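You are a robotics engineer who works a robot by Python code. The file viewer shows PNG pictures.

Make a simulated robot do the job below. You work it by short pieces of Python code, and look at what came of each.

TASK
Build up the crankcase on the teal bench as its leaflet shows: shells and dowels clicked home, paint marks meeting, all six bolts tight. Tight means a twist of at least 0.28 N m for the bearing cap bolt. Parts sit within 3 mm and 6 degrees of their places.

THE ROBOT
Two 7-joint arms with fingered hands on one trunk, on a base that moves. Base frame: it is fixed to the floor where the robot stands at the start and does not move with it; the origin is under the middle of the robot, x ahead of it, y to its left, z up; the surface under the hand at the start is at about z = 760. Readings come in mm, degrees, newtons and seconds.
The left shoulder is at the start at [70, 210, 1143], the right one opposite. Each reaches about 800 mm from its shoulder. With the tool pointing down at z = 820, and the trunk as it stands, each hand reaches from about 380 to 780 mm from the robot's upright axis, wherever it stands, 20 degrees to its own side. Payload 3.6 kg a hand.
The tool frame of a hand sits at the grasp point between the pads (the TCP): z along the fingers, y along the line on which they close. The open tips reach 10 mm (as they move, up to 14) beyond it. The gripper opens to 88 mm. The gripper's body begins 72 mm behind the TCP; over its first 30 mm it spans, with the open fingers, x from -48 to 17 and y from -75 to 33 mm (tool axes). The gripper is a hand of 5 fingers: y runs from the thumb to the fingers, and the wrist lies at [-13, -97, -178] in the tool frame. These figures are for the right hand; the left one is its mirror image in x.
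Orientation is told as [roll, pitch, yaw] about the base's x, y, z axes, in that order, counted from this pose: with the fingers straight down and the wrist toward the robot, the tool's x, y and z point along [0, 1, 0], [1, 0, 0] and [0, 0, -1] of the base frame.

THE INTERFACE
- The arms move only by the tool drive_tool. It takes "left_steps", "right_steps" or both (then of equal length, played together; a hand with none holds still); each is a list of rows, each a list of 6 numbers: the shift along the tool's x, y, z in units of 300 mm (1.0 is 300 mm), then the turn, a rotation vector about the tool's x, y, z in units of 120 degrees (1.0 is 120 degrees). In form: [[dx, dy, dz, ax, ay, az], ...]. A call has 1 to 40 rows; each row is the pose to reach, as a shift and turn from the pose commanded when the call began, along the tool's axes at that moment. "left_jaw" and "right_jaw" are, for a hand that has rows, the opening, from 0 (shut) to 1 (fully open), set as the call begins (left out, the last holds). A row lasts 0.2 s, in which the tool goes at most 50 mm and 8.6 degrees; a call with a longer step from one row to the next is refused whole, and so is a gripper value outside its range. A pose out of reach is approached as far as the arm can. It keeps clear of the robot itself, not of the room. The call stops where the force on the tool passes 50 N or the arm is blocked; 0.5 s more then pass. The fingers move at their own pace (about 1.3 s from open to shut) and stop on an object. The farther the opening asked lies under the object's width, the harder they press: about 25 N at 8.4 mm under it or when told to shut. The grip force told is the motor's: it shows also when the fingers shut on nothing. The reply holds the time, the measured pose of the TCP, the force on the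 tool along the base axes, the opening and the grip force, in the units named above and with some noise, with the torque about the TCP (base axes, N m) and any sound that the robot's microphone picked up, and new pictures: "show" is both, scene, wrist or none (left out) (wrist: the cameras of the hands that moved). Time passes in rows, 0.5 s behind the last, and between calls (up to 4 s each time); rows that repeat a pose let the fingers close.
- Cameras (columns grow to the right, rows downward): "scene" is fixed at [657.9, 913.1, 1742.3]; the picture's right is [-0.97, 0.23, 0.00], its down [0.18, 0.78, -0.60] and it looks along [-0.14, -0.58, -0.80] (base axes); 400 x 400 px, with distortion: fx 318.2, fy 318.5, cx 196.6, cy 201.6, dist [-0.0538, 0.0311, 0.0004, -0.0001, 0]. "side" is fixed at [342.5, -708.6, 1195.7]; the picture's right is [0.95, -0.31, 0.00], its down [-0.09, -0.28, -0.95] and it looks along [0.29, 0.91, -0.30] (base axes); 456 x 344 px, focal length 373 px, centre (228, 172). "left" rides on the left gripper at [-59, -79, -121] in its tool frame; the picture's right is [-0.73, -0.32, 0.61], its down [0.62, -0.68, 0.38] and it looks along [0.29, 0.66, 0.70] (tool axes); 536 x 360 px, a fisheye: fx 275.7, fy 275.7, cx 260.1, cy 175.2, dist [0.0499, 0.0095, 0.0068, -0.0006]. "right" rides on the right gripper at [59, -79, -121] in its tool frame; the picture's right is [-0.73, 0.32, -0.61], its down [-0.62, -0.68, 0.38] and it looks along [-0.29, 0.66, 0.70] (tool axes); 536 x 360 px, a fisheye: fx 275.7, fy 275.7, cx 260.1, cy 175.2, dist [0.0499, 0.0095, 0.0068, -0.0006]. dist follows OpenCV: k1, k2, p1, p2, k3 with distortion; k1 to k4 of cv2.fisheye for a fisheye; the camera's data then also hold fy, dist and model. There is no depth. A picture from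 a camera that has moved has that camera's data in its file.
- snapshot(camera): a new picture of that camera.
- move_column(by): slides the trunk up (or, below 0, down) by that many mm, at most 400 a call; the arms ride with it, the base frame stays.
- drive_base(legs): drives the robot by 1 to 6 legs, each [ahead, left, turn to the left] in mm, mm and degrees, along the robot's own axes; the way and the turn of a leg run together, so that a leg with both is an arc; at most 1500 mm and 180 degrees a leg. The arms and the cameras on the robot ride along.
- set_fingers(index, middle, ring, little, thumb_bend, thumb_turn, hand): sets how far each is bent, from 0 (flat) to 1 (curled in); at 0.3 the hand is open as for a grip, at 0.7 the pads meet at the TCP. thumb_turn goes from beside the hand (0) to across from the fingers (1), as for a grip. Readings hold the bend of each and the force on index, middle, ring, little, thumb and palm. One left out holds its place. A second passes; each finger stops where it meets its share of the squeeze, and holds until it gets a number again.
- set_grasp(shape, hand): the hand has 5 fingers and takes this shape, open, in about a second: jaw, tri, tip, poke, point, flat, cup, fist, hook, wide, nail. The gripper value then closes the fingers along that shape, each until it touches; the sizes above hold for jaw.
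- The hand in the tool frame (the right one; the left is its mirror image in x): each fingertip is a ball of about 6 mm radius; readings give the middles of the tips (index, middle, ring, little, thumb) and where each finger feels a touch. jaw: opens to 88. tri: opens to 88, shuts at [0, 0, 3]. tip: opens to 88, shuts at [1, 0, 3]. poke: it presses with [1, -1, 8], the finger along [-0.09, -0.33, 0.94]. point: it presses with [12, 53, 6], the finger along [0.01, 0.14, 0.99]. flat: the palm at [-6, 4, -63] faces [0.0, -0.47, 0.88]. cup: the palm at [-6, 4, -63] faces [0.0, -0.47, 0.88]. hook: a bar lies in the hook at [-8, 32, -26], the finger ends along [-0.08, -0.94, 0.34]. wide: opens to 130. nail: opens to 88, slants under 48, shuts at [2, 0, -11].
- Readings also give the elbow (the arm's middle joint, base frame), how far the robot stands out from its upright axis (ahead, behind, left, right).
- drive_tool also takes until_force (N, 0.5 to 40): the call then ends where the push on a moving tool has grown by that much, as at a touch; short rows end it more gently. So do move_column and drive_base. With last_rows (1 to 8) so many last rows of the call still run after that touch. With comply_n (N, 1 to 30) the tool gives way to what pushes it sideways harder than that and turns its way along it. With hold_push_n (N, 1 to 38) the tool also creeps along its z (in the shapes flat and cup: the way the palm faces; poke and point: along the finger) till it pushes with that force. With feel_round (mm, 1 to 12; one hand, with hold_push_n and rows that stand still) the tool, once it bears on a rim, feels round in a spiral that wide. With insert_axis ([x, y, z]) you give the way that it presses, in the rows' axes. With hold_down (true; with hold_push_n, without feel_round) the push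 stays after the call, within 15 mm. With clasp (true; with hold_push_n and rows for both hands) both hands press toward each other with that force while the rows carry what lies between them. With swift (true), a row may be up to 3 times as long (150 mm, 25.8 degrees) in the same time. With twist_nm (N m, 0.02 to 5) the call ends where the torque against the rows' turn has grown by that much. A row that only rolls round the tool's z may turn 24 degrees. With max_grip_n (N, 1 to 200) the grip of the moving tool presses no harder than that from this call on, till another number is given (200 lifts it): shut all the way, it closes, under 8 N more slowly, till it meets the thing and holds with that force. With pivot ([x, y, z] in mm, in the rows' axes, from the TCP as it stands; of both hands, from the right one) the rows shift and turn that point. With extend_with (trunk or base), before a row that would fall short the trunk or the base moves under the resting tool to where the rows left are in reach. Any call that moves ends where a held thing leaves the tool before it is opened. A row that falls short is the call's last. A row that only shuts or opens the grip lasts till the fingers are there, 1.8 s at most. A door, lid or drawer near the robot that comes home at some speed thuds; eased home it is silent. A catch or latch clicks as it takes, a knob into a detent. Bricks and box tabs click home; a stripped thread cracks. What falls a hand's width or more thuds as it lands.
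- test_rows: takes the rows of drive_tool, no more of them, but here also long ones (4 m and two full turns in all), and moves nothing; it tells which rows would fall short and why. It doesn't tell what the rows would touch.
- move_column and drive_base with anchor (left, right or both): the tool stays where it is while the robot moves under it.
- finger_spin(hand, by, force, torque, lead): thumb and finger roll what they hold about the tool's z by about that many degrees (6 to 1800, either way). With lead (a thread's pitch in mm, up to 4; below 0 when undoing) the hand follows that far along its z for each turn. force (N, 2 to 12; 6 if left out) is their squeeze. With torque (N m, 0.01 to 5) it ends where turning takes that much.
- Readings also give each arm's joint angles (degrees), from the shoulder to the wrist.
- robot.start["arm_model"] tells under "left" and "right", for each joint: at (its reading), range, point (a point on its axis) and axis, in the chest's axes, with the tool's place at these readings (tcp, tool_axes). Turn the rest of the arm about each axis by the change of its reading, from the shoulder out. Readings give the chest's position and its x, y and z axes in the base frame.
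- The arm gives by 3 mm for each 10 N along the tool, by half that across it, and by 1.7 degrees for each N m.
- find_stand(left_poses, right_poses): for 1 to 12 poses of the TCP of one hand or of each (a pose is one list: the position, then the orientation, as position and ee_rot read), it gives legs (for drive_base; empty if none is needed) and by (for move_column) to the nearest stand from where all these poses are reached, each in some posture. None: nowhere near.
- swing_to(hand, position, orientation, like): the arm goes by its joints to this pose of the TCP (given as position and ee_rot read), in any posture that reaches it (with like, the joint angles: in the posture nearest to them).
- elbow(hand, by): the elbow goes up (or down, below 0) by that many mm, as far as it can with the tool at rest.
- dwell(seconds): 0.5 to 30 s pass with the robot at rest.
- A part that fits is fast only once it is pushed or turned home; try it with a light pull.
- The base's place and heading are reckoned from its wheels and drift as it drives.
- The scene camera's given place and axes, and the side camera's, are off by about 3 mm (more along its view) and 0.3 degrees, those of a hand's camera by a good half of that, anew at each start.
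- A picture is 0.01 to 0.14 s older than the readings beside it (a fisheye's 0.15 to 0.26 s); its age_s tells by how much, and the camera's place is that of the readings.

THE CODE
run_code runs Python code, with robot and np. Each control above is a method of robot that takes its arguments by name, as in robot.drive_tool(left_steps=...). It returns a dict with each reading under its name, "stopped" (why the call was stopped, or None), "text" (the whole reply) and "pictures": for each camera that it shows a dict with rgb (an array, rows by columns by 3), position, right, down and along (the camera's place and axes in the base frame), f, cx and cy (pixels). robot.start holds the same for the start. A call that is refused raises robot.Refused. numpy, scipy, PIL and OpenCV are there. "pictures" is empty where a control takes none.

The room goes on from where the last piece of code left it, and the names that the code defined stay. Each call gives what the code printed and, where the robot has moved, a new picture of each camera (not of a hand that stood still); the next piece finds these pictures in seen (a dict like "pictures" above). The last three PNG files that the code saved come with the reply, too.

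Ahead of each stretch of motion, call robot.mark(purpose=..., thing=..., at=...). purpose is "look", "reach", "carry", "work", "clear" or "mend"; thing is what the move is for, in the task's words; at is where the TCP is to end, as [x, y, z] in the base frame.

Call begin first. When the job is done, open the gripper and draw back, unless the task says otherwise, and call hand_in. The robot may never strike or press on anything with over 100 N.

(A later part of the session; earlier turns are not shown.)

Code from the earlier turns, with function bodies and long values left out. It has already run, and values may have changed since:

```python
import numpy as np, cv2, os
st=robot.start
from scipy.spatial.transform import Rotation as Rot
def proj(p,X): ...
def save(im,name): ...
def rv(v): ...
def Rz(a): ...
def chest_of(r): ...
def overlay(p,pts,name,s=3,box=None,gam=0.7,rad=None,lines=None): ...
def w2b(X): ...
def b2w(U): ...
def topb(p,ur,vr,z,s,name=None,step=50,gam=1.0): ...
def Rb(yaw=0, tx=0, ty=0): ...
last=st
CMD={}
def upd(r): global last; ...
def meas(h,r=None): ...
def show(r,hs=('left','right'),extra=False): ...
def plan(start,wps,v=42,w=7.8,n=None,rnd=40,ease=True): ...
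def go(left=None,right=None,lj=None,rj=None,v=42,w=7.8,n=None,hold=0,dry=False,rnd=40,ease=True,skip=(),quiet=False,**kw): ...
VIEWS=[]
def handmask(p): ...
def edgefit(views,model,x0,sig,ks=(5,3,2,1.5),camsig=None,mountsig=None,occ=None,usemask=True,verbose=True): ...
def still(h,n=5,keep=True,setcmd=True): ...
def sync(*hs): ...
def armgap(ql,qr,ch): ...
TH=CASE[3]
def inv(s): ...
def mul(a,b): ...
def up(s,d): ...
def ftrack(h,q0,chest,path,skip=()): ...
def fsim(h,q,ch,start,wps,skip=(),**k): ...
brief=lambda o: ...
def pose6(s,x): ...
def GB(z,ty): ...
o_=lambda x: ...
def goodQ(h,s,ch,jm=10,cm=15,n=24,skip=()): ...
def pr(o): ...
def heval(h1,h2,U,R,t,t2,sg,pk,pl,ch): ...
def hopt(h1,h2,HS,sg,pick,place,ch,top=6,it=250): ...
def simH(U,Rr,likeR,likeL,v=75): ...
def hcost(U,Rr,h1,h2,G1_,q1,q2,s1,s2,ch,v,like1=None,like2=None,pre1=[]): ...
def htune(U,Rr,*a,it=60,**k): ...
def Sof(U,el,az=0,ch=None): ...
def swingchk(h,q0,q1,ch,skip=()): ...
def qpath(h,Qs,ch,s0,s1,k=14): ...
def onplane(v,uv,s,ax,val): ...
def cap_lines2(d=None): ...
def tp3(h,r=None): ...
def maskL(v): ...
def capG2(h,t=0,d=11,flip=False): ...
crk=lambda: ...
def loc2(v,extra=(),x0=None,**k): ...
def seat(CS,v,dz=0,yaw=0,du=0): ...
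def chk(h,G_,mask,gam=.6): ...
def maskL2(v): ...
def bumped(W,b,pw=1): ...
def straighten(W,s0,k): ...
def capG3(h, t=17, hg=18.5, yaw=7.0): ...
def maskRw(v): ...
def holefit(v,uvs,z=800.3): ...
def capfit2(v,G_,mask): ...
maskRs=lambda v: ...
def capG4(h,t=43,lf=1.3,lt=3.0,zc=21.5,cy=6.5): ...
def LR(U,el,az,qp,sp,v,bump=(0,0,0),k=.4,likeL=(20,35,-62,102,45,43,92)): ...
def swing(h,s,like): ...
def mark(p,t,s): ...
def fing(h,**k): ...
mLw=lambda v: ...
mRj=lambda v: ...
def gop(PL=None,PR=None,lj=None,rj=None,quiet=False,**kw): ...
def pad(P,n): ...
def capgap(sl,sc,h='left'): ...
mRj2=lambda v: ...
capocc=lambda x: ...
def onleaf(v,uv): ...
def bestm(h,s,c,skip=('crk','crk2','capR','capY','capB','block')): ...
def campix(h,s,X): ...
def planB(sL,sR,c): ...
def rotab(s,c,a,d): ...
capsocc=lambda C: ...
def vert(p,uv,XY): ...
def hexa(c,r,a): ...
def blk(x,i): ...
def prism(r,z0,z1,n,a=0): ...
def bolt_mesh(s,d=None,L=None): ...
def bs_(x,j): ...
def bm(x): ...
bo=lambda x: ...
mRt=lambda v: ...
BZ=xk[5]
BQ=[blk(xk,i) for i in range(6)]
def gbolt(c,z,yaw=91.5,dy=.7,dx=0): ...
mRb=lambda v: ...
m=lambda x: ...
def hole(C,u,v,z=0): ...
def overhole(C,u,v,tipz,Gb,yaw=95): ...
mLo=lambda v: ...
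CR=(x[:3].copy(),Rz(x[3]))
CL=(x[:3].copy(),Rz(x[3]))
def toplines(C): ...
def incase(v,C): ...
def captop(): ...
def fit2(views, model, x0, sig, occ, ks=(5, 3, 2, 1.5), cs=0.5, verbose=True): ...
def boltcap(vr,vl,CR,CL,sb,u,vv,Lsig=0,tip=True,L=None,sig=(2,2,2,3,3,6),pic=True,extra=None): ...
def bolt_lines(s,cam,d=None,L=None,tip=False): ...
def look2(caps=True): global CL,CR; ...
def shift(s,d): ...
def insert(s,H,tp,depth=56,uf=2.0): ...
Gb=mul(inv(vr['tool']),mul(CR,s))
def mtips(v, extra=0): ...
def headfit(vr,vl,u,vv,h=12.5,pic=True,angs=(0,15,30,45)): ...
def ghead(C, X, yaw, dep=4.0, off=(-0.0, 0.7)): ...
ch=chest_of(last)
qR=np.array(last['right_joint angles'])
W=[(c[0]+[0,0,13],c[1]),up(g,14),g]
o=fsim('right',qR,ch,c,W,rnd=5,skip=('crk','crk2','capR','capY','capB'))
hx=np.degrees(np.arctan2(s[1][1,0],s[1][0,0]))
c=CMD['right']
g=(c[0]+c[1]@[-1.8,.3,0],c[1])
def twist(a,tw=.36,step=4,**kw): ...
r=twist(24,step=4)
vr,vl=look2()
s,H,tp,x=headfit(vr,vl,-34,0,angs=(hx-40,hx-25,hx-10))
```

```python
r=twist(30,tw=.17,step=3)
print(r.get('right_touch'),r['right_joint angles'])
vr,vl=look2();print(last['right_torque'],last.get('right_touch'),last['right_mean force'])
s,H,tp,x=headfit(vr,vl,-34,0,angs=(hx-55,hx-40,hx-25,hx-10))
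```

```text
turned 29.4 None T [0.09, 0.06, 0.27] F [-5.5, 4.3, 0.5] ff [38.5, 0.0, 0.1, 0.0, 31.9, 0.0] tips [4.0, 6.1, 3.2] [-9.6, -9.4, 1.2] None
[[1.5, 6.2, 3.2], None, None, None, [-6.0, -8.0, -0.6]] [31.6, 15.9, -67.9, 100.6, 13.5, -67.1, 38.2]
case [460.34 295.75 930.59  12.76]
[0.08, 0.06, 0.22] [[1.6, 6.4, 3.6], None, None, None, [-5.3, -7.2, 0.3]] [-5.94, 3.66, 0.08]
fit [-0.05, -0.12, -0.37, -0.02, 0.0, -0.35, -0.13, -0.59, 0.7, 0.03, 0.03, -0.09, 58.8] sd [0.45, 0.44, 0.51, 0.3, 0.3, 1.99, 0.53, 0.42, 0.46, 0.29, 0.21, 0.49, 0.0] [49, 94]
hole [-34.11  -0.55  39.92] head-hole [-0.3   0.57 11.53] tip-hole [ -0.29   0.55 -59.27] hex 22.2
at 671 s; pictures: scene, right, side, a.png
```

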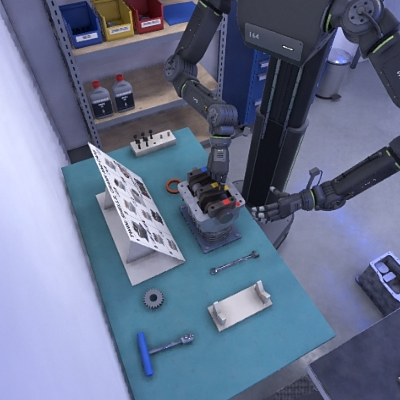

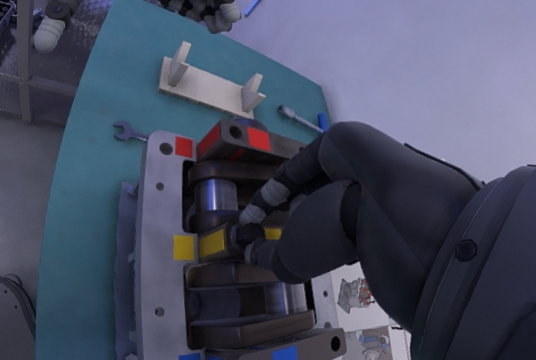

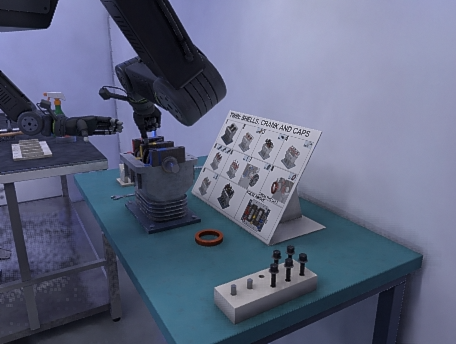

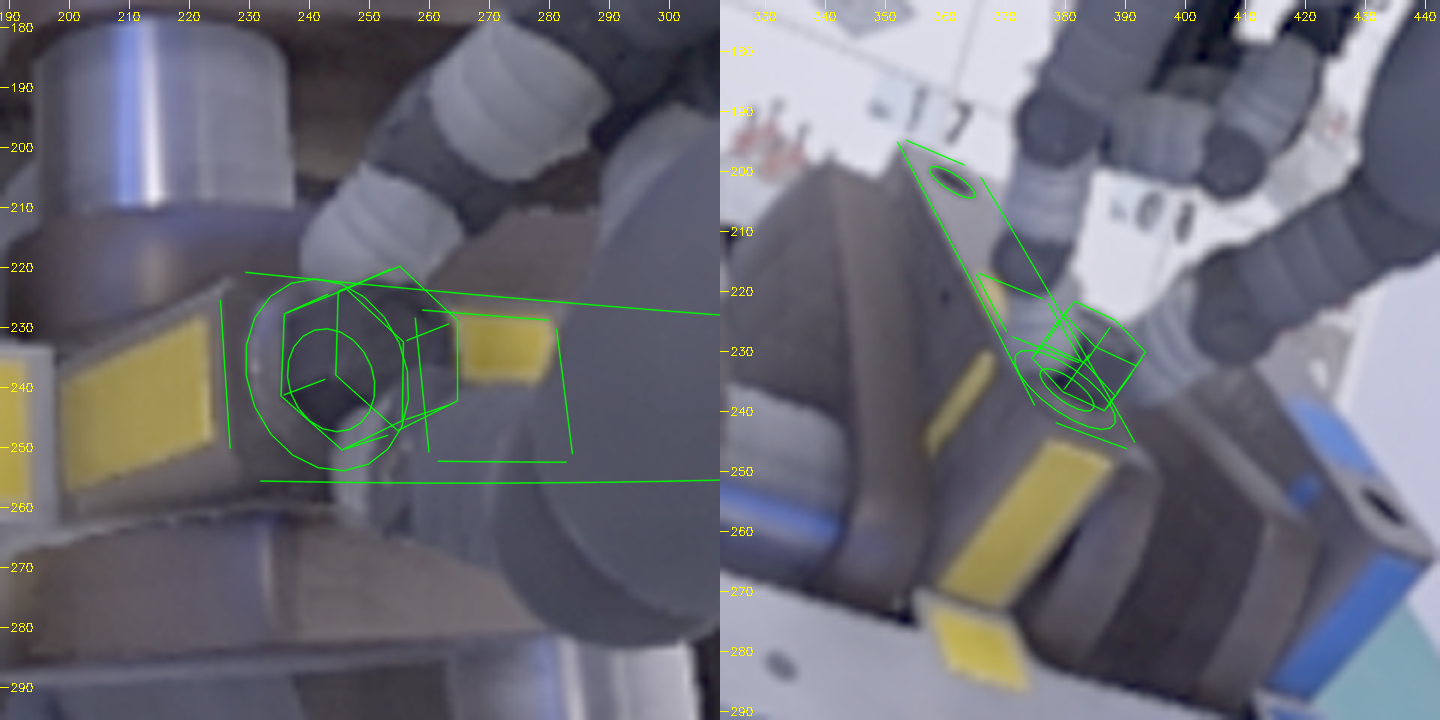

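```python
c=CMD['right'];mark('clear','bearing cap bolt',up(c,40))
r=gop(PR=[c,c,c]+plan(c,[(c[0]+[0,0,40],Rb(75))],v=20),rj=.27)
vr,vl=look2();s,H,tp,x=headfit(vr,vl,-34,0)
Xs=b2w([5,190,763]);cand=[]
for i,p in enumerate(VIEWS):
    if p.get('cam') not in ('left','right'): continue
    d=Xs-p['position']
    if d@p['along']<50: continue
    uv=proj(p,Xs[None])[0]
    if 15<uv[0]<520 and 10<uv[1]<350 and not handmask(p)[int(uv[1]),int(uv[0])]: cand.append((round(np.linalg.norm(d)),i))
print(sorted(cand)[:16])
ims=[topb(VIEWS[i],(-110,130),(130,250),765,3,None,step=20,gam=.7) for _,i in sorted(cand)[:12:2][:5]]
save(np.hstack(ims),'b.png')
```

```text
t 674.2 stopped: None
right pos [ 425.7  291.7 1020.1] bench [ -35.5    4.7 1020.1] rot [-0.4, 0.2, 86.9] F [-0.5, -1.1, 0.1] T [0.01, 0.02, 0.01] w 24.9 gf 0.0 ff [0.1, 0.0, 0.1, 0.0, 0.0, 0.0] 
   q [38.5, 19.3, -68.3, 104.6, 28.8, -66.0, 23.4] clear 76.0 capY
   right joints allow a turn about the tool's z of : [30.0, -120.0]
case [459.85 296.44 930.16  12.73]
fit [0.2, 0.0, -0.65, 0.01, -0.01, 0.12, -0.21, -0.29, 0.57, 0.03, -0.01, 0.3, 58.8] sd [0.39, 0.4, 0.47, 0.29, 0.29, 1.58, 0.51, 0.42, 0.45, 0.29, 0.21, 0.45, 0.0] [91, 159]
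hole [-34.21  -0.48  39.77] head-hole [ 0.02  0.6  11.55] tip-hole [ 3.000e-02  6.100e-01 -5.925e+01] hex 23.4
[(264, 95), (264, 98), (276, 70), (296, 48), (317, 50), (317, 52), (327, 46), (348, 44), (372, 36), (372, 103), (373, 32), (373, 34), (373, 35), (373, 128), (387, 37), (389, 183)]
at 675 s; pictures: scene, right, side, a.png, b.png
```

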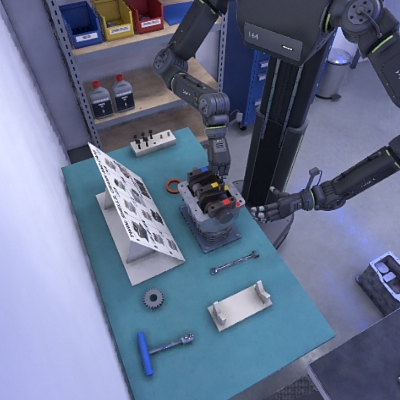

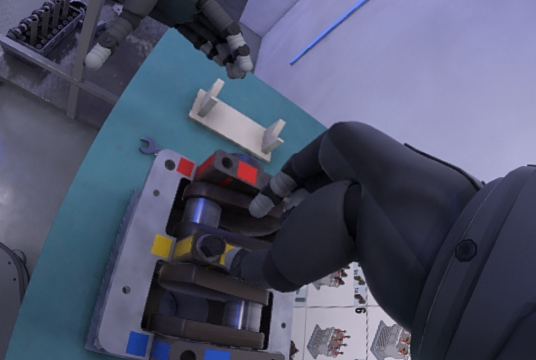

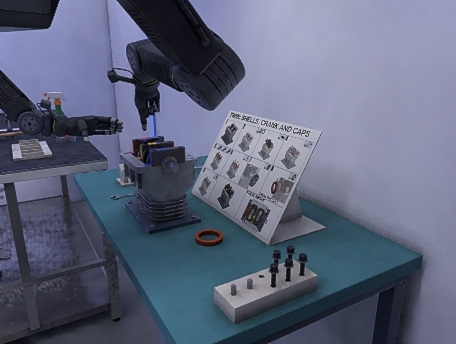

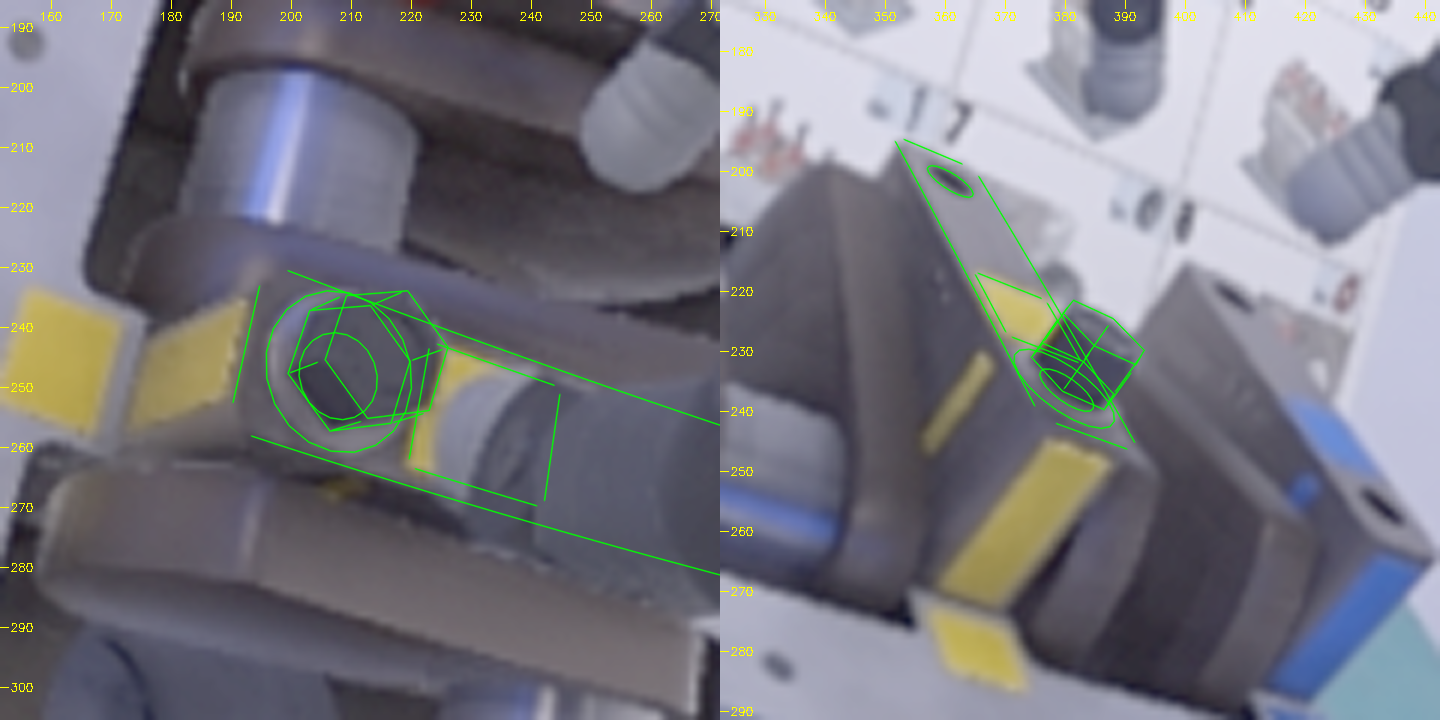

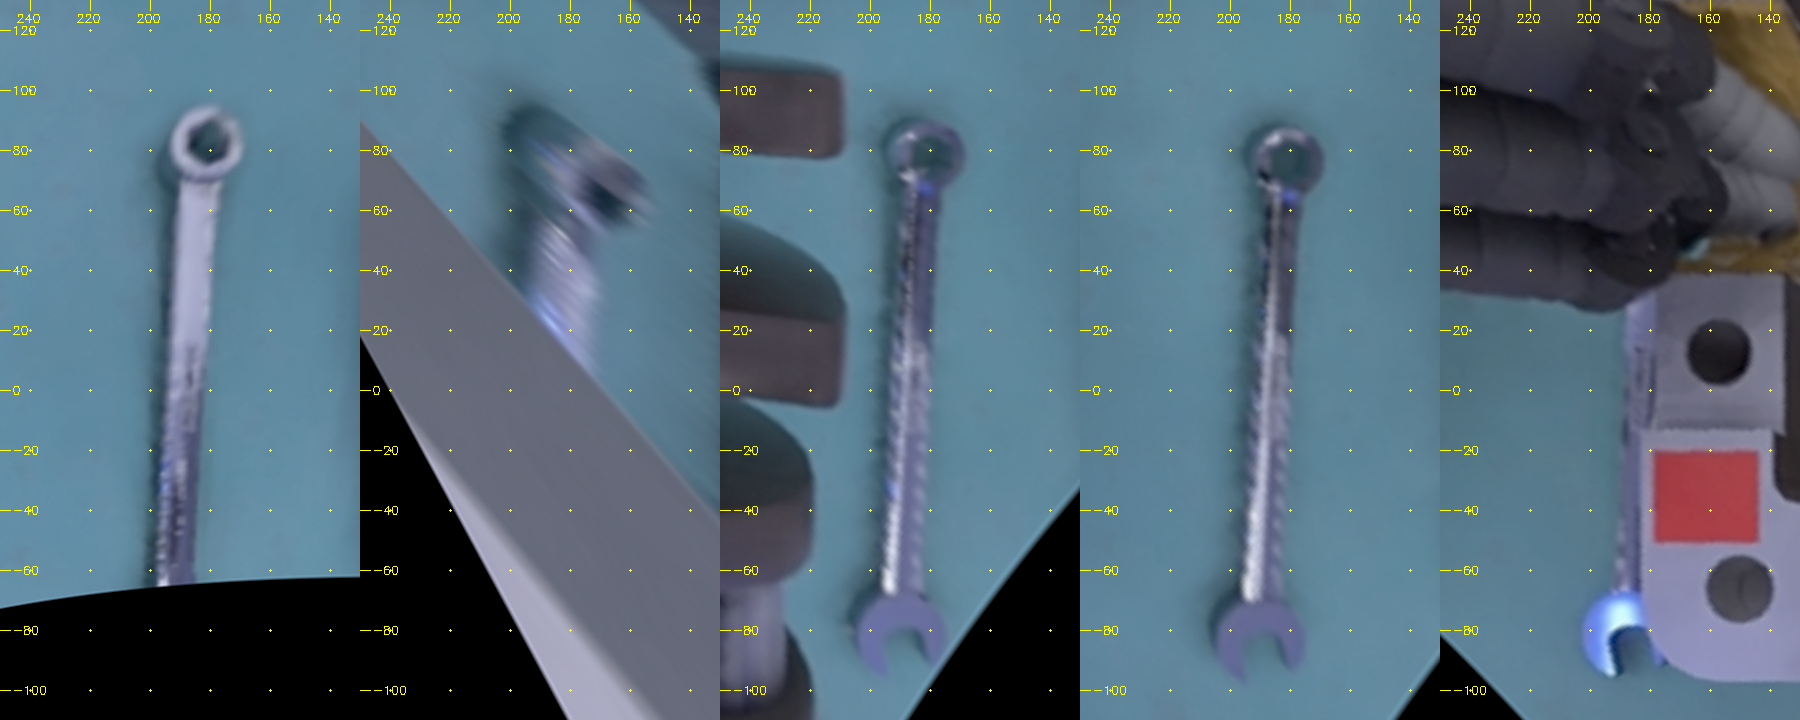

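```python
SK=('crk','crk2','capR','capY','capB','block')
def fetch(i):
    c=CMD['right'];g=gbolt(BQ[i],BZ-3.8,dx=.5);ch=chest_of(last);qR=np.array(last['right_joint angles'])
    U=w2b(c[0]);W=[(c[0]+[0,0,max(0,1030-c[0][2])],c[1])] if c[0][2]<1015 else []
    W+=[(b2w([.6*U[0]+.4*BQ[i][0],-190,1030]),Rb(92)),up(g,70),g]
    o=fsim('right',qR,ch,c,W,rnd=45,skip=SK);print(brief(o))
    mark('reach','bearing cap bolt',g)
    P=plan(c,W[:-1]+[up(g,14)],rnd=45)[:-1]+plan(up(g,18),[g],n=4)
    r=gop(PR=P,rj=.27,max_grip_n=200)
    v=still('right',8);mtips(v);s0=(b2w([*BQ[i],BZ]),Rz(TH+1.5))
    m=lambda x:bolt_lines(pose6(s0,x),v['position'],L=24)
    x,_,_=edgefit([v],m,np.zeros(6),[2,2,.7,.5,.5,5],ks=(5,3,2,1.5),occ=lambda x:bolt_mesh(pose6(s0,x),L=29))
    t=mul(inv(v['tool']),pose6(s0,x))[0];print('head in tool',t.round(1));overlay(v,None,'b.png',6,(190,180,300,280),gam=.5,lines=m(x));return t
t=fetch(1)
```

```text
{'q': [9, 67, -63, 71, 145, -36, -121], 'jm': 16.0, 'c': 141.0, 'hc': 99.0, 'err': 0.8, 'n': 16.0}
t 679.5 stopped: None
right pos [ 603.7 -171.6  833.9] bench [  38.9 -486.   833.9] rot [0.0, 0.0, 104.0] F [-0.4, 0.5, 0.2] T [-0.01, -0.03, -0.01] w 24.9 gf 0.1 ff [0.0, 0.0, 0.0, 0.0, 0.0, 0.1] 
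   q [7.8, 67.3, -61.6, 71.5, 143.7, -36.0, -120.2] clear 10.0 block
   right joints allow a turn about the tool's z of : [90.0, -140.0]
fit [ 0.45  0.78  0.04 -0.05 -0.05 -1.53] sd [0.29 0.39 0.61 0.46 0.41 1.37] [(69, 0.23)]
head in tool [ 1.3  0.9 -1.3]
at 680 s; pictures: scene, right, side, b.png
```

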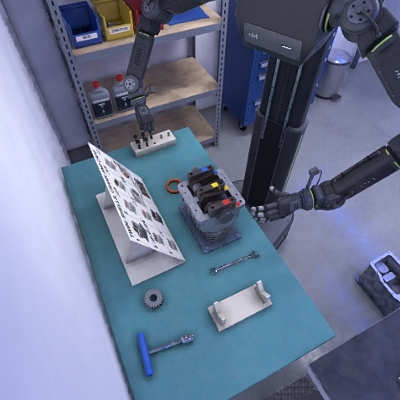

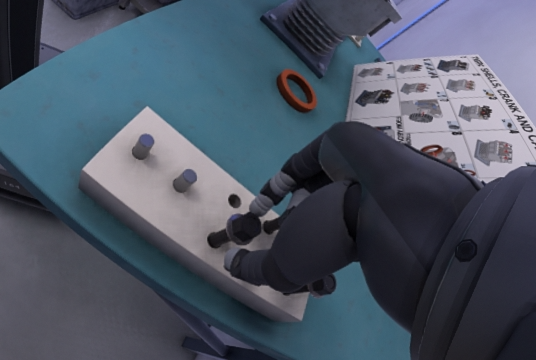

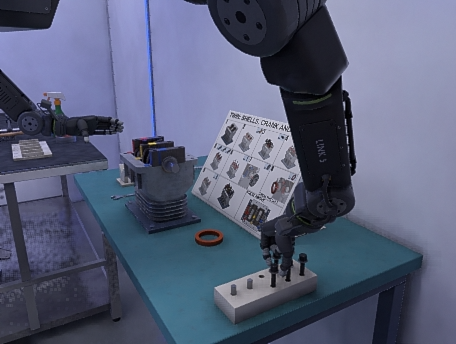

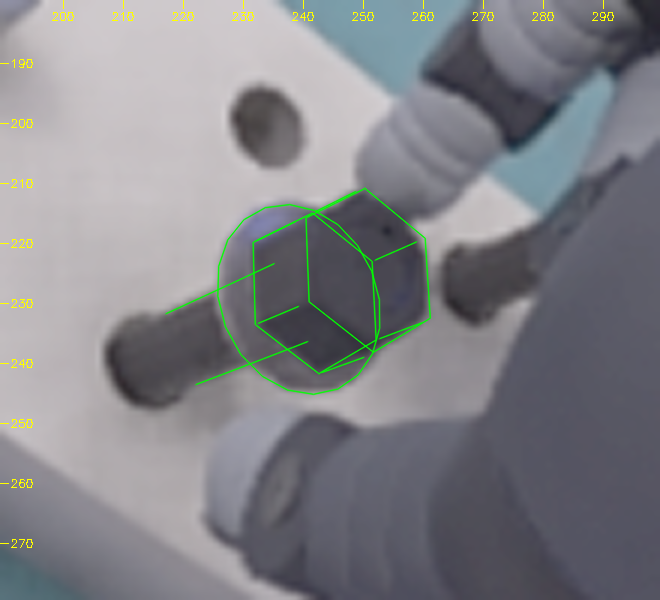

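```python
GB0=(np.array([.5,-1.6,-1.2]),np.diag([1.,-1,-1])@rv([1.2,0,0]))
def take_carry(t,u,vv,yaw=98):
    global Gb
    c=CMD['right'];g=(c[0]+c[1]@[t[0]-.5,t[1]+1.2,0],c[1])
    r=gop(PR=[g]*4,rj=0,max_grip_n=10,quiet=True);ff=r['right_finger forces'];print('grip',ff,r['right_touch'])
    assert ff[0]>4 and ff[4]>4 and r['right_touch'][0][1]-r['right_touch'][4][1]>10
    R=Rb(yaw);tip=GB0[0]-70.8*GB0[1][:,2];hv=(hole(CR,u,vv,6.5)-R@tip,R);Uh=w2b(hv[0]);U=w2b(g[0])
    W=[up(g,110),(b2w([.7*U[0]+.3*Uh[0],-340,1045]),Rb(93)),(b2w([Uh[0],min(-130,Uh[1]-70),1082]),R),up(hv,22),hv]
    ch=chest_of(last);qR=np.array(last['right_joint angles']);P=plan(g,[up(g,38)],n=4)[:3];P+=plan(P[-1],W,rnd=50)
    o=ftrack('right',qR,ch,P,SK);print(brief(o),min(round(armgap(np.array(last['left_joint angles']),q,ch)) for q in o['Q']))
    mark('carry','bearing cap bolt',hv);r=gop(PR=P)
    vr,vl=look2();s,H,tp,x=boltcap(vr,vl,CR,CL,mul(vr['tool'],GB0),u,vv);Gb=mul(inv(vr['tool']),mul(CR,s));print(Gb[0].round(1));return s,H,tp
s,H,tp=take_carry(t,34,0)
```

```text
grip [9.2, 0.0, 0.0, 0.1, 9.0, 0.0] [[1.1, 7.5, 2.3], None, None, None, [0.4, -6.5, 1.2]]
{'q': [49, 20, -65, 88, 62, -61, -18], 'jm': 17.0, 'c': 162.0, 'hc': 107.0, 'err': 0.7, 'n': 20.0} 178
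t 686.8 stopped: None
right pos [ 492.4  305.8 1045.2] bench [  32.6    4.2 1045.2] rot [-0.3, 0.2, 110.2] F [0.3, -0.9, -0.2] T [0.01, 0.0, -0.02] w 11.2 gf 9.9 ff [8.4, 0.1, 0.0, 0.0, 8.5, 0.0] 
   q [49.2, 21.1, -65.1, 90.0, 62.0, -60.3, -16.9] clear 102.0 capY
   right_touch : [[0.3, 8.4, 3.8], None, None, None, [-0.2, -5.6, 1.9]]
   right joints allow a turn about the tool's z of : [60.0, -70.0]
case [461.47 296.7  930.19  12.65]
fit [0.04, -0.97, 0.67, 0.75, 1.09, 0.98, -0.23, -0.54, 0.64, 0.06, -0.02, -0.17, 58.8] sd [0.44, 0.45, 0.42, 0.32, 0.3, 1.83, 0.43, 0.41, 0.42, 0.28, 0.21, 0.24, 0.0] [169, 177]
hole [33.76 -0.68 39.85] head-hole [-1.2   2.24 77.51] tip-hole [ 0.61 -0.08  6.77] hex -171.4
[ 0.5 -0.6 -1.9]
at 687 s; pictures: scene, right, side, a.png
```

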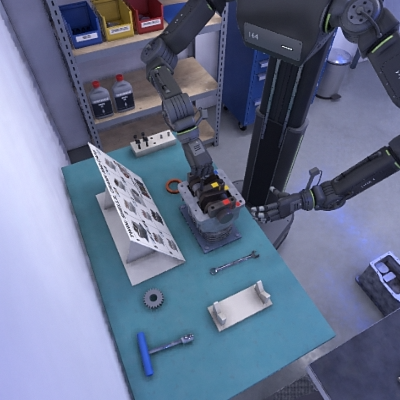

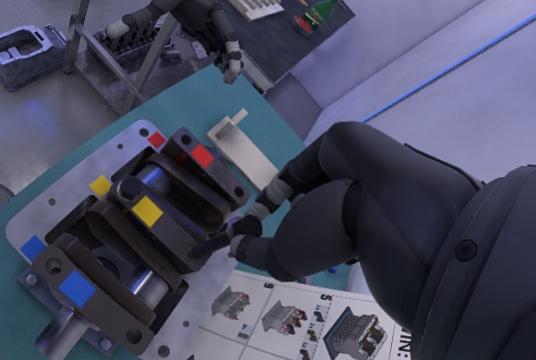

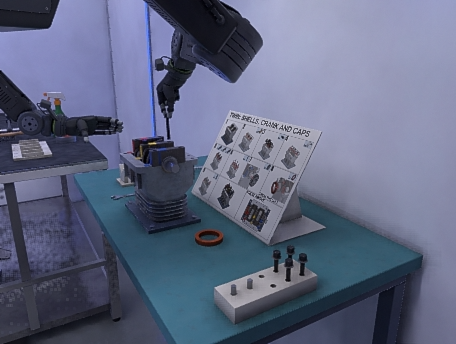

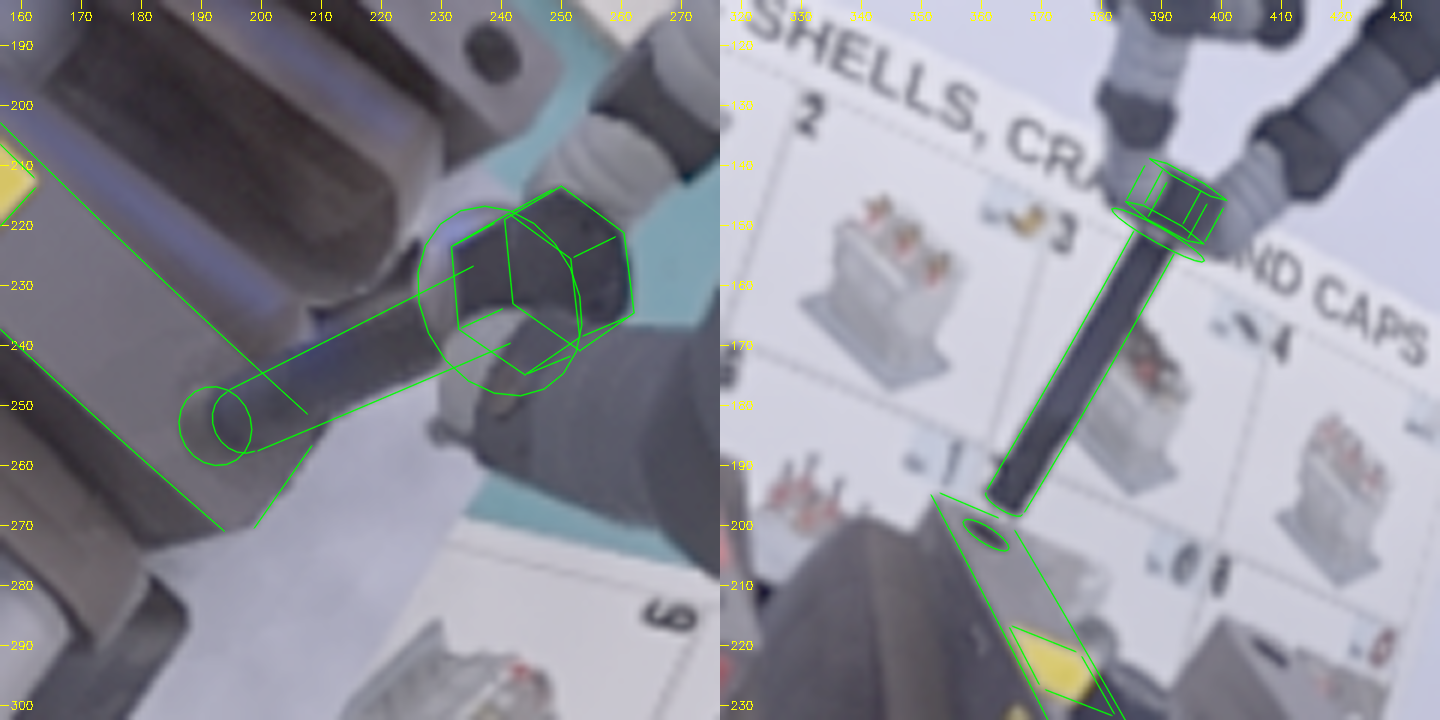

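```python
def spin(tq=.06,by=1800):
    mark('work','bearing cap bolt',CMD['right']);t0=last['clock'];p0=np.array(last['right_position'])
    r=upd(robot.finger_spin(hand='right',by=by,lead=1.45,torque=tq));CMD['right']=meas('right');sync('right')
    print('spin',round(r['clock']-t0),'s',r['stopped'],{k:r[k] for k in r if k not in st and k not in ('pictures','left_mean force')},'moved',(np.array(r['right_position'])-p0).round(1),r['right_ee_rot'],r['right_finger forces']);return r
r,z0=insert(s,H,tp)
dep=z0-r['right_position'][2];print(r['right_force'])
if dep>50:
    spin()
vr,vl=look2();s,H,tp,x=headfit(vr,vl,34,0);print('head in tool',mul(inv(vr['tool']),mul(CR,s))[0].round(1))
```

```text
t 691.1 stopped: stopped in row 15 (right hand): the force on the tool changed by as much as was asked; the commanded pose now lies on the row's line, as far along as the tool got
right pos [492.4 304.6 984.7] bench [ 32.4   3.  984.7] rot [-0.3, 0.1, 110.2] F [1.1, 1.4, 0.4] T [0.02, -0.02, 0.0] w 10.9 gf 9.7 ff [9.0, 0.0, 0.1, 0.0, 8.4, 0.0] 
   q [44.8, 19.2, -66.6, 82.1, 61.2, -53.6, -23.2] clear 43.0 capY
   right_touch : [[0.0, 7.9, 2.8], None, None, None, [0.4, -6.0, 2.4]]
   right joints allow a turn about the tool's z of : [80.0, -60.0]
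   stopped in row 15 (right hand) : the force on the tool changed by as much as was asked; the commanded pose now lies on the row's line, as far along as the tool got
depth 54.2
[1.1, 1.4, 0.4]
spin 95 s the grip shut on nothing {'right_mean force': [1.06, 0.13, 0.06], 'fingers rolled': 1356.0, 'strokes': 30} moved [12.5 -8.9 -3.5] [0.4, 1.3, 72.0] [0.1, 0.0, 0.1, 0.1, 0.1, 0.1]
case [460.25 295.53 930.49  12.71]
fit [0.09, -0.05, -0.5, -0.02, 0.02, -0.03, -0.05, -0.54, 0.65, 0.06, 0.02, -0.02, 58.8] sd [0.42, 0.41, 0.47, 0.29, 0.3, 1.55, 0.42, 0.39, 0.41, 0.28, 0.22, 0.2, 0.0] [148, 145]
hole [33.97 -0.59 39.84] head-hole [-0.05  0.52 11.58] tip-hole [-5.000e-02  4.900e-01 -5.922e+01] hex 34.8
head in tool [13.2  3.4 -0.7]
at 786 s; pictures: scene, right, side, a.png
```

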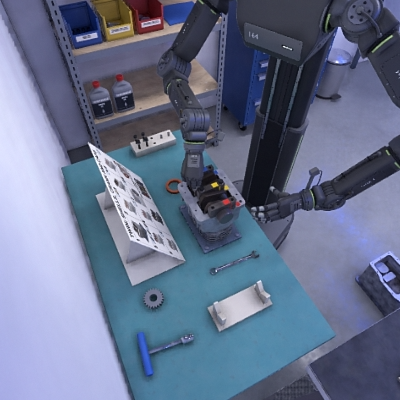

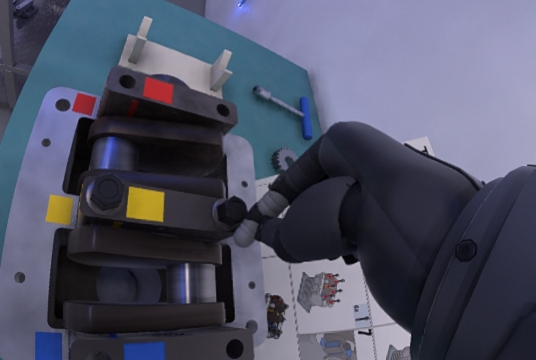

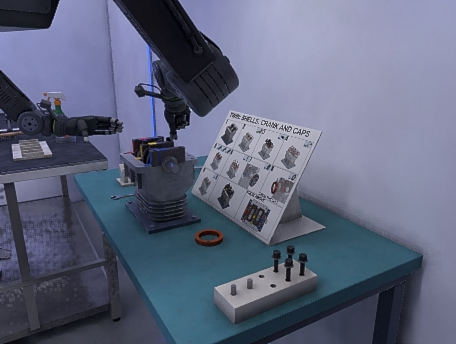

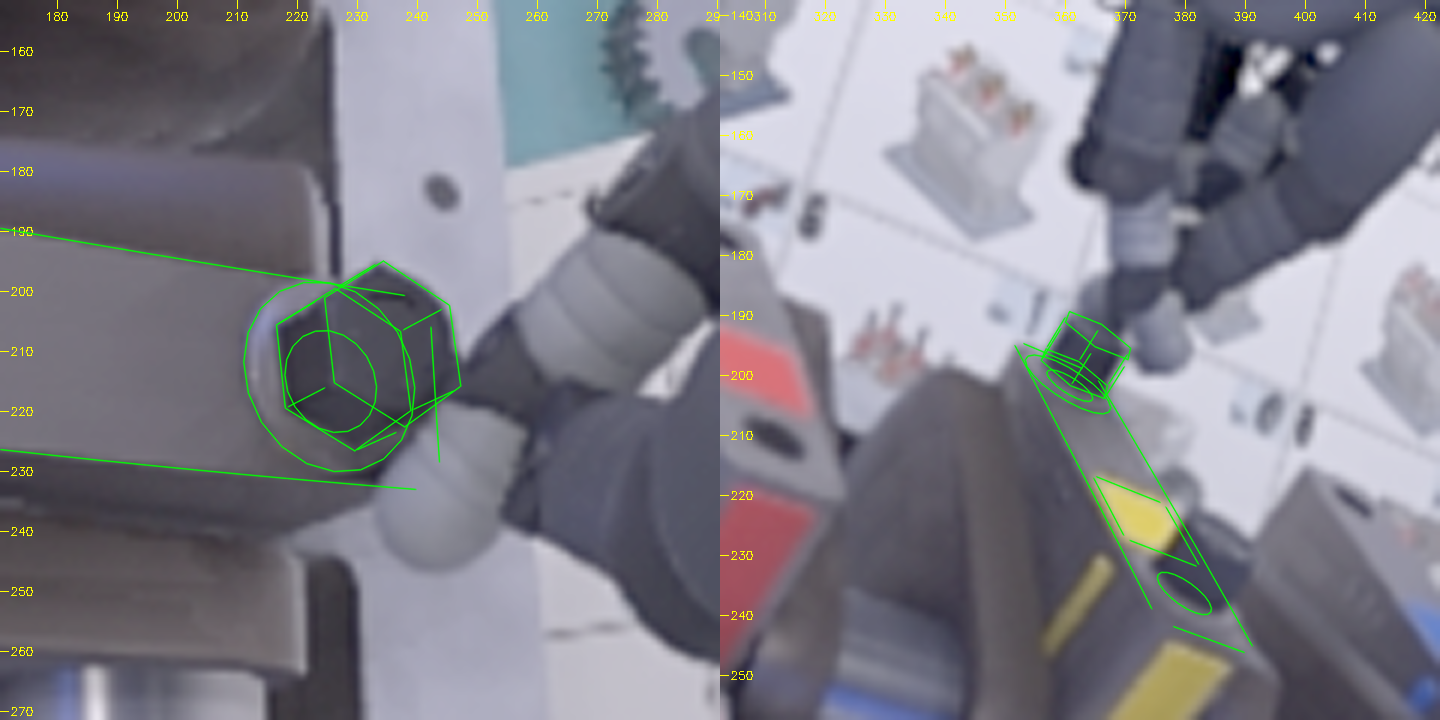

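```python
t=fetch(2)
s,H,tp=take_carry(t,-34,75)
```

```text
{'q': [8, 60, -49, 68, 124, -41, -106], 'jm': 14.0, 'c': 136.0, 'hc': 91.0, 'err': 0.6, 'n': 16.0}
t 791.2 stopped: None
right pos [ 626.4 -126.6  833.6] bench [  70.7 -446.9  833.6] rot [0.0, 0.0, 104.0] F [0.3, 0.4, -0.4] T [-0.02, 0.0, 0.01] w 25.0 gf 0.1 ff [0.0, 0.0, 0.1, 0.0, 0.1, 0.0] 
   q [6.8, 59.6, -48.1, 68.2, 123.4, -41.5, -105.7] clear 9.0 block
   right joints allow a turn about the tool's z of : [80.0, -120.0]
fit [-0.06  0.7   0.07  0.05  0.06 -1.82] sd [0.3  0.4  0.62 0.44 0.4  1.43] [(69, 0.24)]
head in tool [ 0.1 -0.7 -2. ]
grip [8.5, 0.0, 0.0, 0.1, 8.4, 0.0] [[0.0, 9.0, 2.3], None, None, None, [0.8, -4.6, 1.4]]
{'q': [46, 5, -64, 84, 50, -64, -11], 'jm': 11.0, 'c': 115.0, 'hc': 106.0, 'err': 0.4, 'n': 21.0} 93
t 799.4 stopped: None
right pos [ 411.6  364.2 1044.1] bench [ -33.8   78.6 1044.1] rot [0.0, 0.2, 110.0] F [-0.7, 0.3, -0.5] T [0.0, -0.01, -0.02] w 11.2 gf 9.9 ff [8.2, 0.1, 0.0, 0.1, 8.1, 0.0] 
   q [47.9, 6.9, -66.7, 84.9, 51.1, -62.5, -8.1] clear 103.0 capR
   right_touch : [[-0.5, 8.6, 2.7], None, None, None, [-0.9, -6.3, 1.8]]
   right joints allow a turn about the tool's z of : [50.0, -70.0]
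case [460.69 296.14 929.99  12.8 ]
fit [-0.36, -0.83, 1.33, 0.18, 0.48, 1.26, -0.21, -0.53, 0.76, 0.08, -0.11, 1.33, 58.8] sd [0.44, 0.42, 0.42, 0.32, 0.27, 2.0, 0.47, 0.39, 0.43, 0.28, 0.17, 0.19, 0.0] [173, 161]
hole [-34.27  73.63  39.89] head-hole [ 0.91  2.55 77.67] tip-hole [1.68 0.74 6.9 ] hex -171.4
[ 0.1 -0.7 -2.5]
at 800 s; pictures: scene, right, side, b.png, a.png
```

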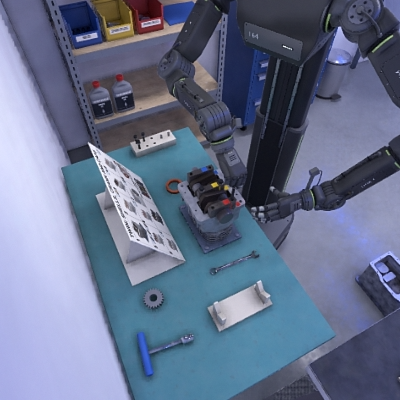

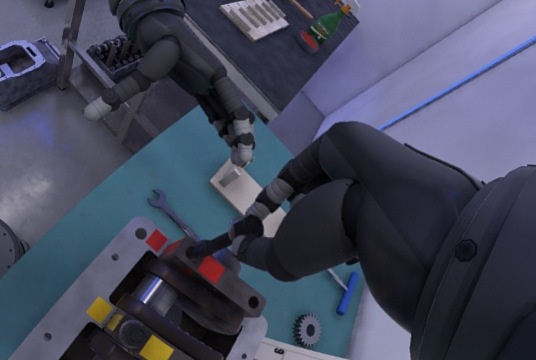

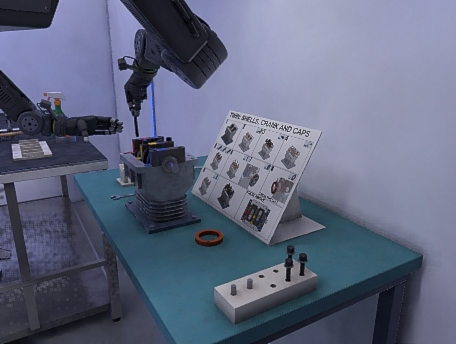

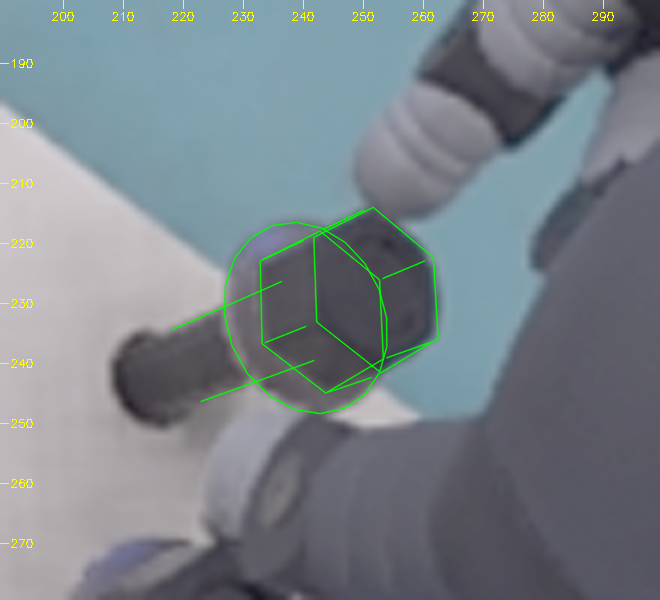

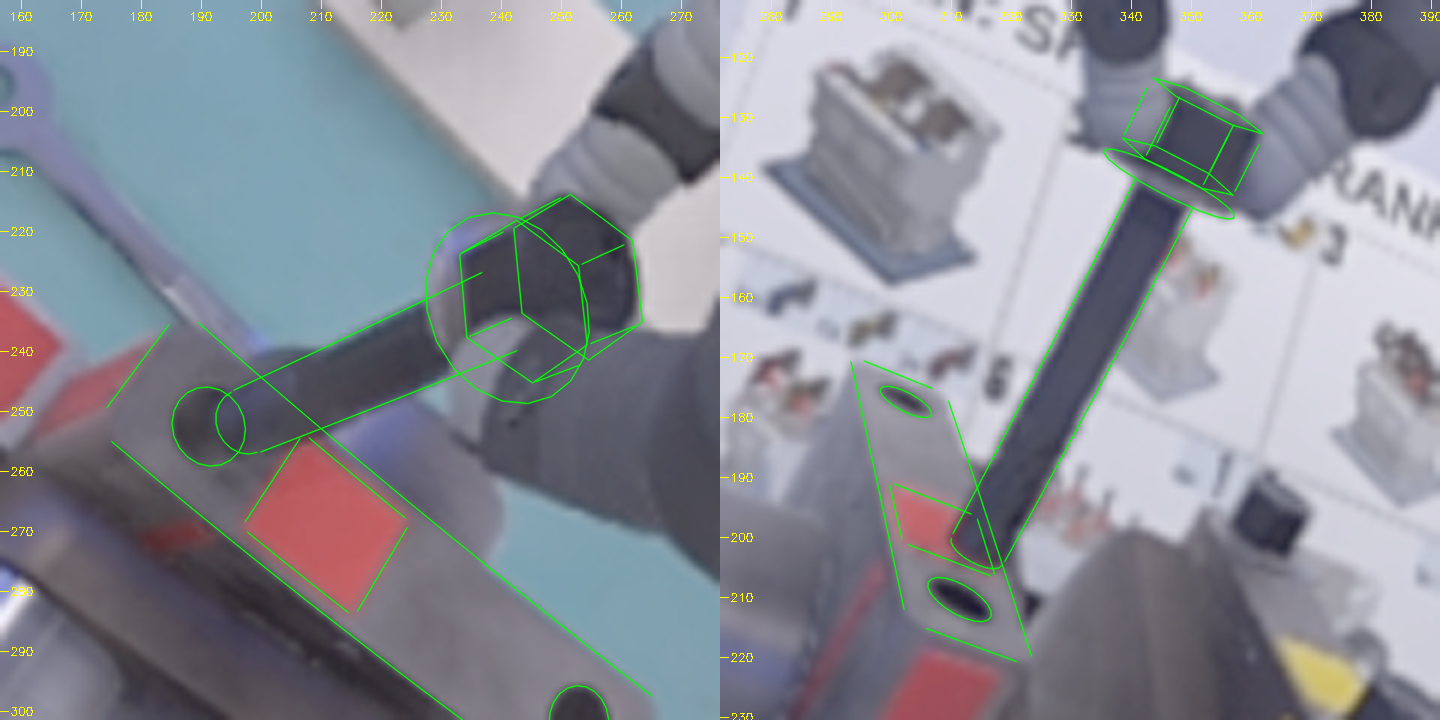

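```python
def spin(by=1620,**k):
    mark('work','bearing cap bolt',CMD['right']);t0=last['clock'];p0=np.array(last['right_position'])
    r=upd(robot.finger_spin(hand='right',by=by,lead=1.45,**k));CMD['right']=meas('right');sync('right')
    print('spin',round(r['clock']-t0),'s',r['stopped'],{k:r[k] for k in r if k not in st and k not in ('pictures','left_mean force')},'moved',(np.array(r['right_position'])-p0).round(1),r['right_ee_rot'],r['right_finger forces']);return r
r,z0=insert(s,H+[0,.3,0],tp)
dep=z0-r['right_position'][2]
if dep>50:
    spin()
    vr,vl=look2();s,H,tp,x=headfit(vr,vl,-34,75);print('head in tool',mul(inv(vr['tool']),mul(CR,s))[0].round(1))
else:
    vr,vl=look2();s,H,tp,x=boltcap(vr,vl,CR,CL,mul(vr['tool'],Gb),-34,75,tip=dep<3,L=None if dep<3 else 58.8-dep)
```

```text
t 803.2 stopped: stopped in row 14 (right hand): the force on the tool changed by as much as was asked; the commanded pose now lies on the row's line, as far along as the tool got
right pos [411.6 362.5 998.3] bench [-34.1  76.9 998.3] rot [0.1, 0.2, 110.0] F [0.3, -0.1, 0.4] T [0.02, 0.02, 0.0] w 13.0 gf 9.9 ff [9.2, 0.0, 0.0, 0.0, 9.1, 0.0] 
   q [44.4, 6.3, -68.2, 79.4, 49.9, -56.7, -12.0] clear 56.0 capR
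   right_touch : [[0.1, 7.9, 3.2], None, None, None, [0.2, -5.7, 1.4]]
   right joints allow a turn about the tool's z of : [60.0, -60.0]
   stopped in row 14 (right hand) : the force on the tool changed by as much as was asked; the commanded pose now lies on the row's line, as far along as the tool got
depth 39.8
case [461.26 296.63 930.26  12.64]
fit [0.74, -0.43, 0.46, 0.11, 1.09, -1.15, -0.13, -0.9, 0.56, 0.04, -0.09, 0.2, 58.8] sd [0.46, 0.5, 0.47, 1.14, 1.01, 1.93, 0.49, 0.4, 0.42, 0.29, 0.19, 0.2, 0.0] [105, 101]
hole [-34.19  73.96  39.7 ] head-hole [-0.72  0.71 31.56] tip-hole [  1.39  -1.08 -39.19] hex -172.5
at 804 s; pictures: scene, right, side, a.png
```

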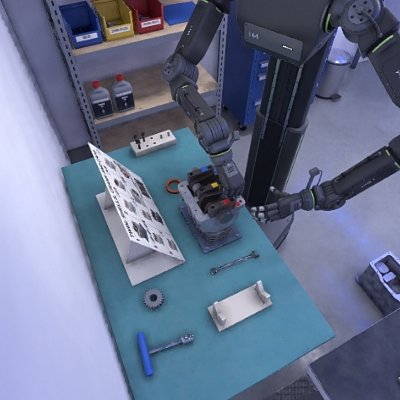

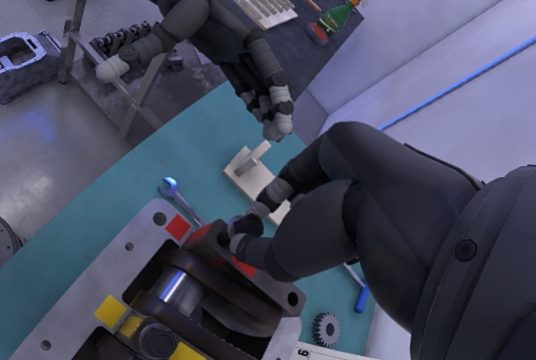

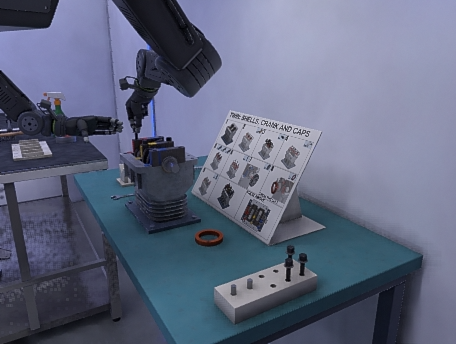

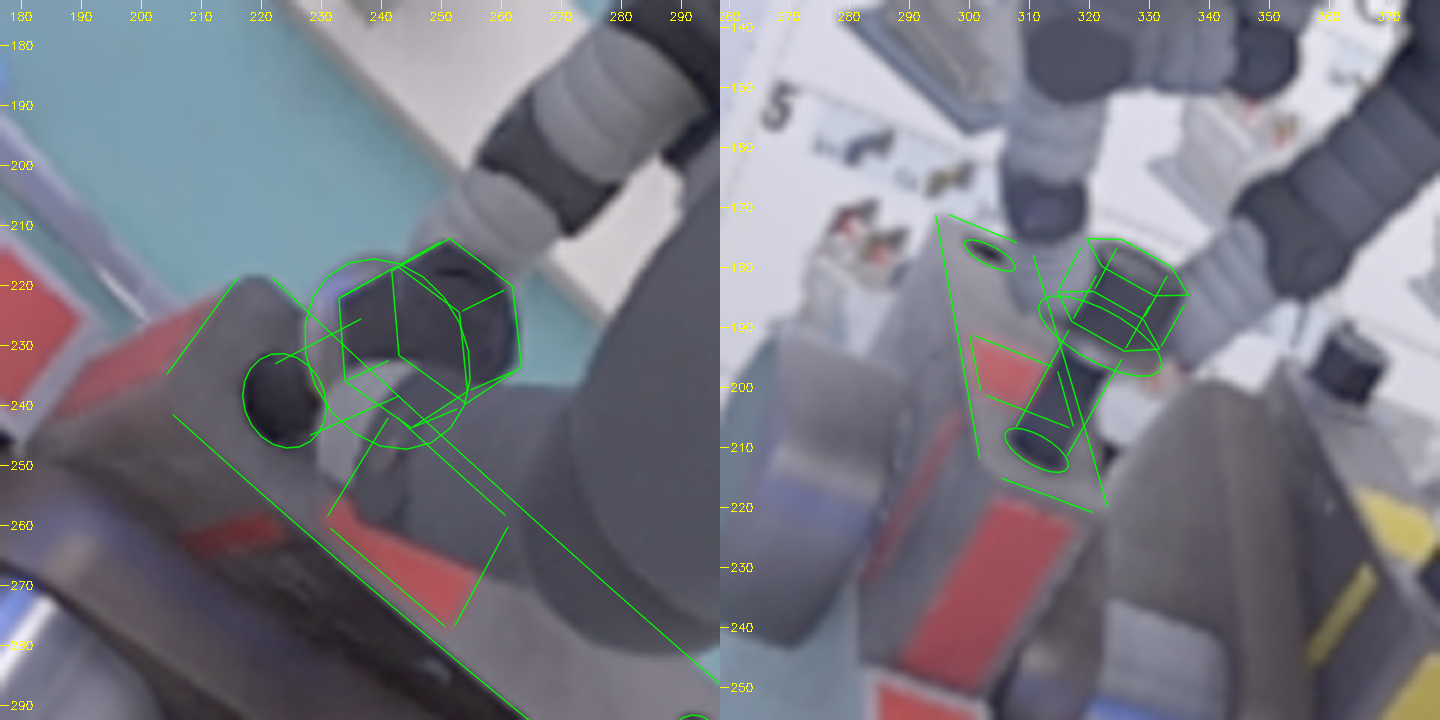

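```python
c=CMD['right'];ax=s[1][:,2];print(ax.round(3))
want=np.array([.012,-.02,1]);want/=np.linalg.norm(want);dR=Rot.from_rotvec(CR[1]@np.cross(ax,want)).as_matrix()
hd=CR[0]+CR[1]@s[0]
def at(X,dz): return (CR[0]+CR[1]@np.array([X[0],X[1],s[0][2]+dz])+dR@(c[0]-hd),dR@c[1])
A=H[:2]+[.7,-.9];B=np.array([-34.1,75.0])
P=[up(c,1.5),at(A,1.5),at(A,1.0),at(A,-1),at(A,-3),at((A+B)/2,-6),at(B,-10),at(B,-14),at(B,-17)]
mark('mend','bearing cap bolt',P[-1]);z1=c[0][2]
r=gop(PR=P,until_force=2.5);print('further',z1-r['right_position'][2])
vr,vl=look2();d2=39.2+z1-vr['tool'][0][2];s,H,tp,x=boltcap(vr,vl,CR,CL,mul(vr['tool'],Gb),-34,75,tip=False,L=max(0,58.8-d2))
```

```text
[-0.03   0.025  0.999]
t 806.3 stopped: stopped in row 9 (right hand): the force on the tool changed by as much as was asked; the commanded pose now lies on the row's line, as far along as the tool got
right pos [411.  362.2 984.7] bench [-34.8  76.7 984.7] rot [1.9, -2.8, 110.0] F [-0.1, 1.5, 0.1] T [0.02, -0.03, -0.01] w 12.7 gf 10.1 ff [8.7, 0.0, 0.0, 0.0, 8.3, 0.0] 
   q [42.3, 6.8, -67.2, 77.2, 52.8, -52.3, -16.1] clear 41.0 crk
   right_touch : [[-0.4, 8.1, 2.6], None, None, None, [-0.6, -6.3, 2.4]]
   right joints allow a turn about the tool's z of : [70.0, -60.0]
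   stopped in row 9 (right hand) : the force on the tool changed by as much as was asked; the commanded pose now lies on the row's line, as far along as the tool got
further 13.85782990904147
case [460.99 295.97 930.03  12.62]
fit [0.54, -0.46, 0.08, 0.48, 2.1, 0.55, -0.12, -0.8, 0.73, 0.06, -0.01, 0.04, 58.8] sd [0.48, 0.48, 0.51, 1.74, 1.62, 1.81, 0.5, 0.41, 0.42, 0.29, 0.21, 0.32, 0.0] [74, 60]
hole [-34.13  74.14  39.92] head-hole [-0.13  0.72 17.41] tip-hole [  0.54   2.07 -53.37] hex -170.8
at 807 s; pictures: scene, right, side, a.png
```

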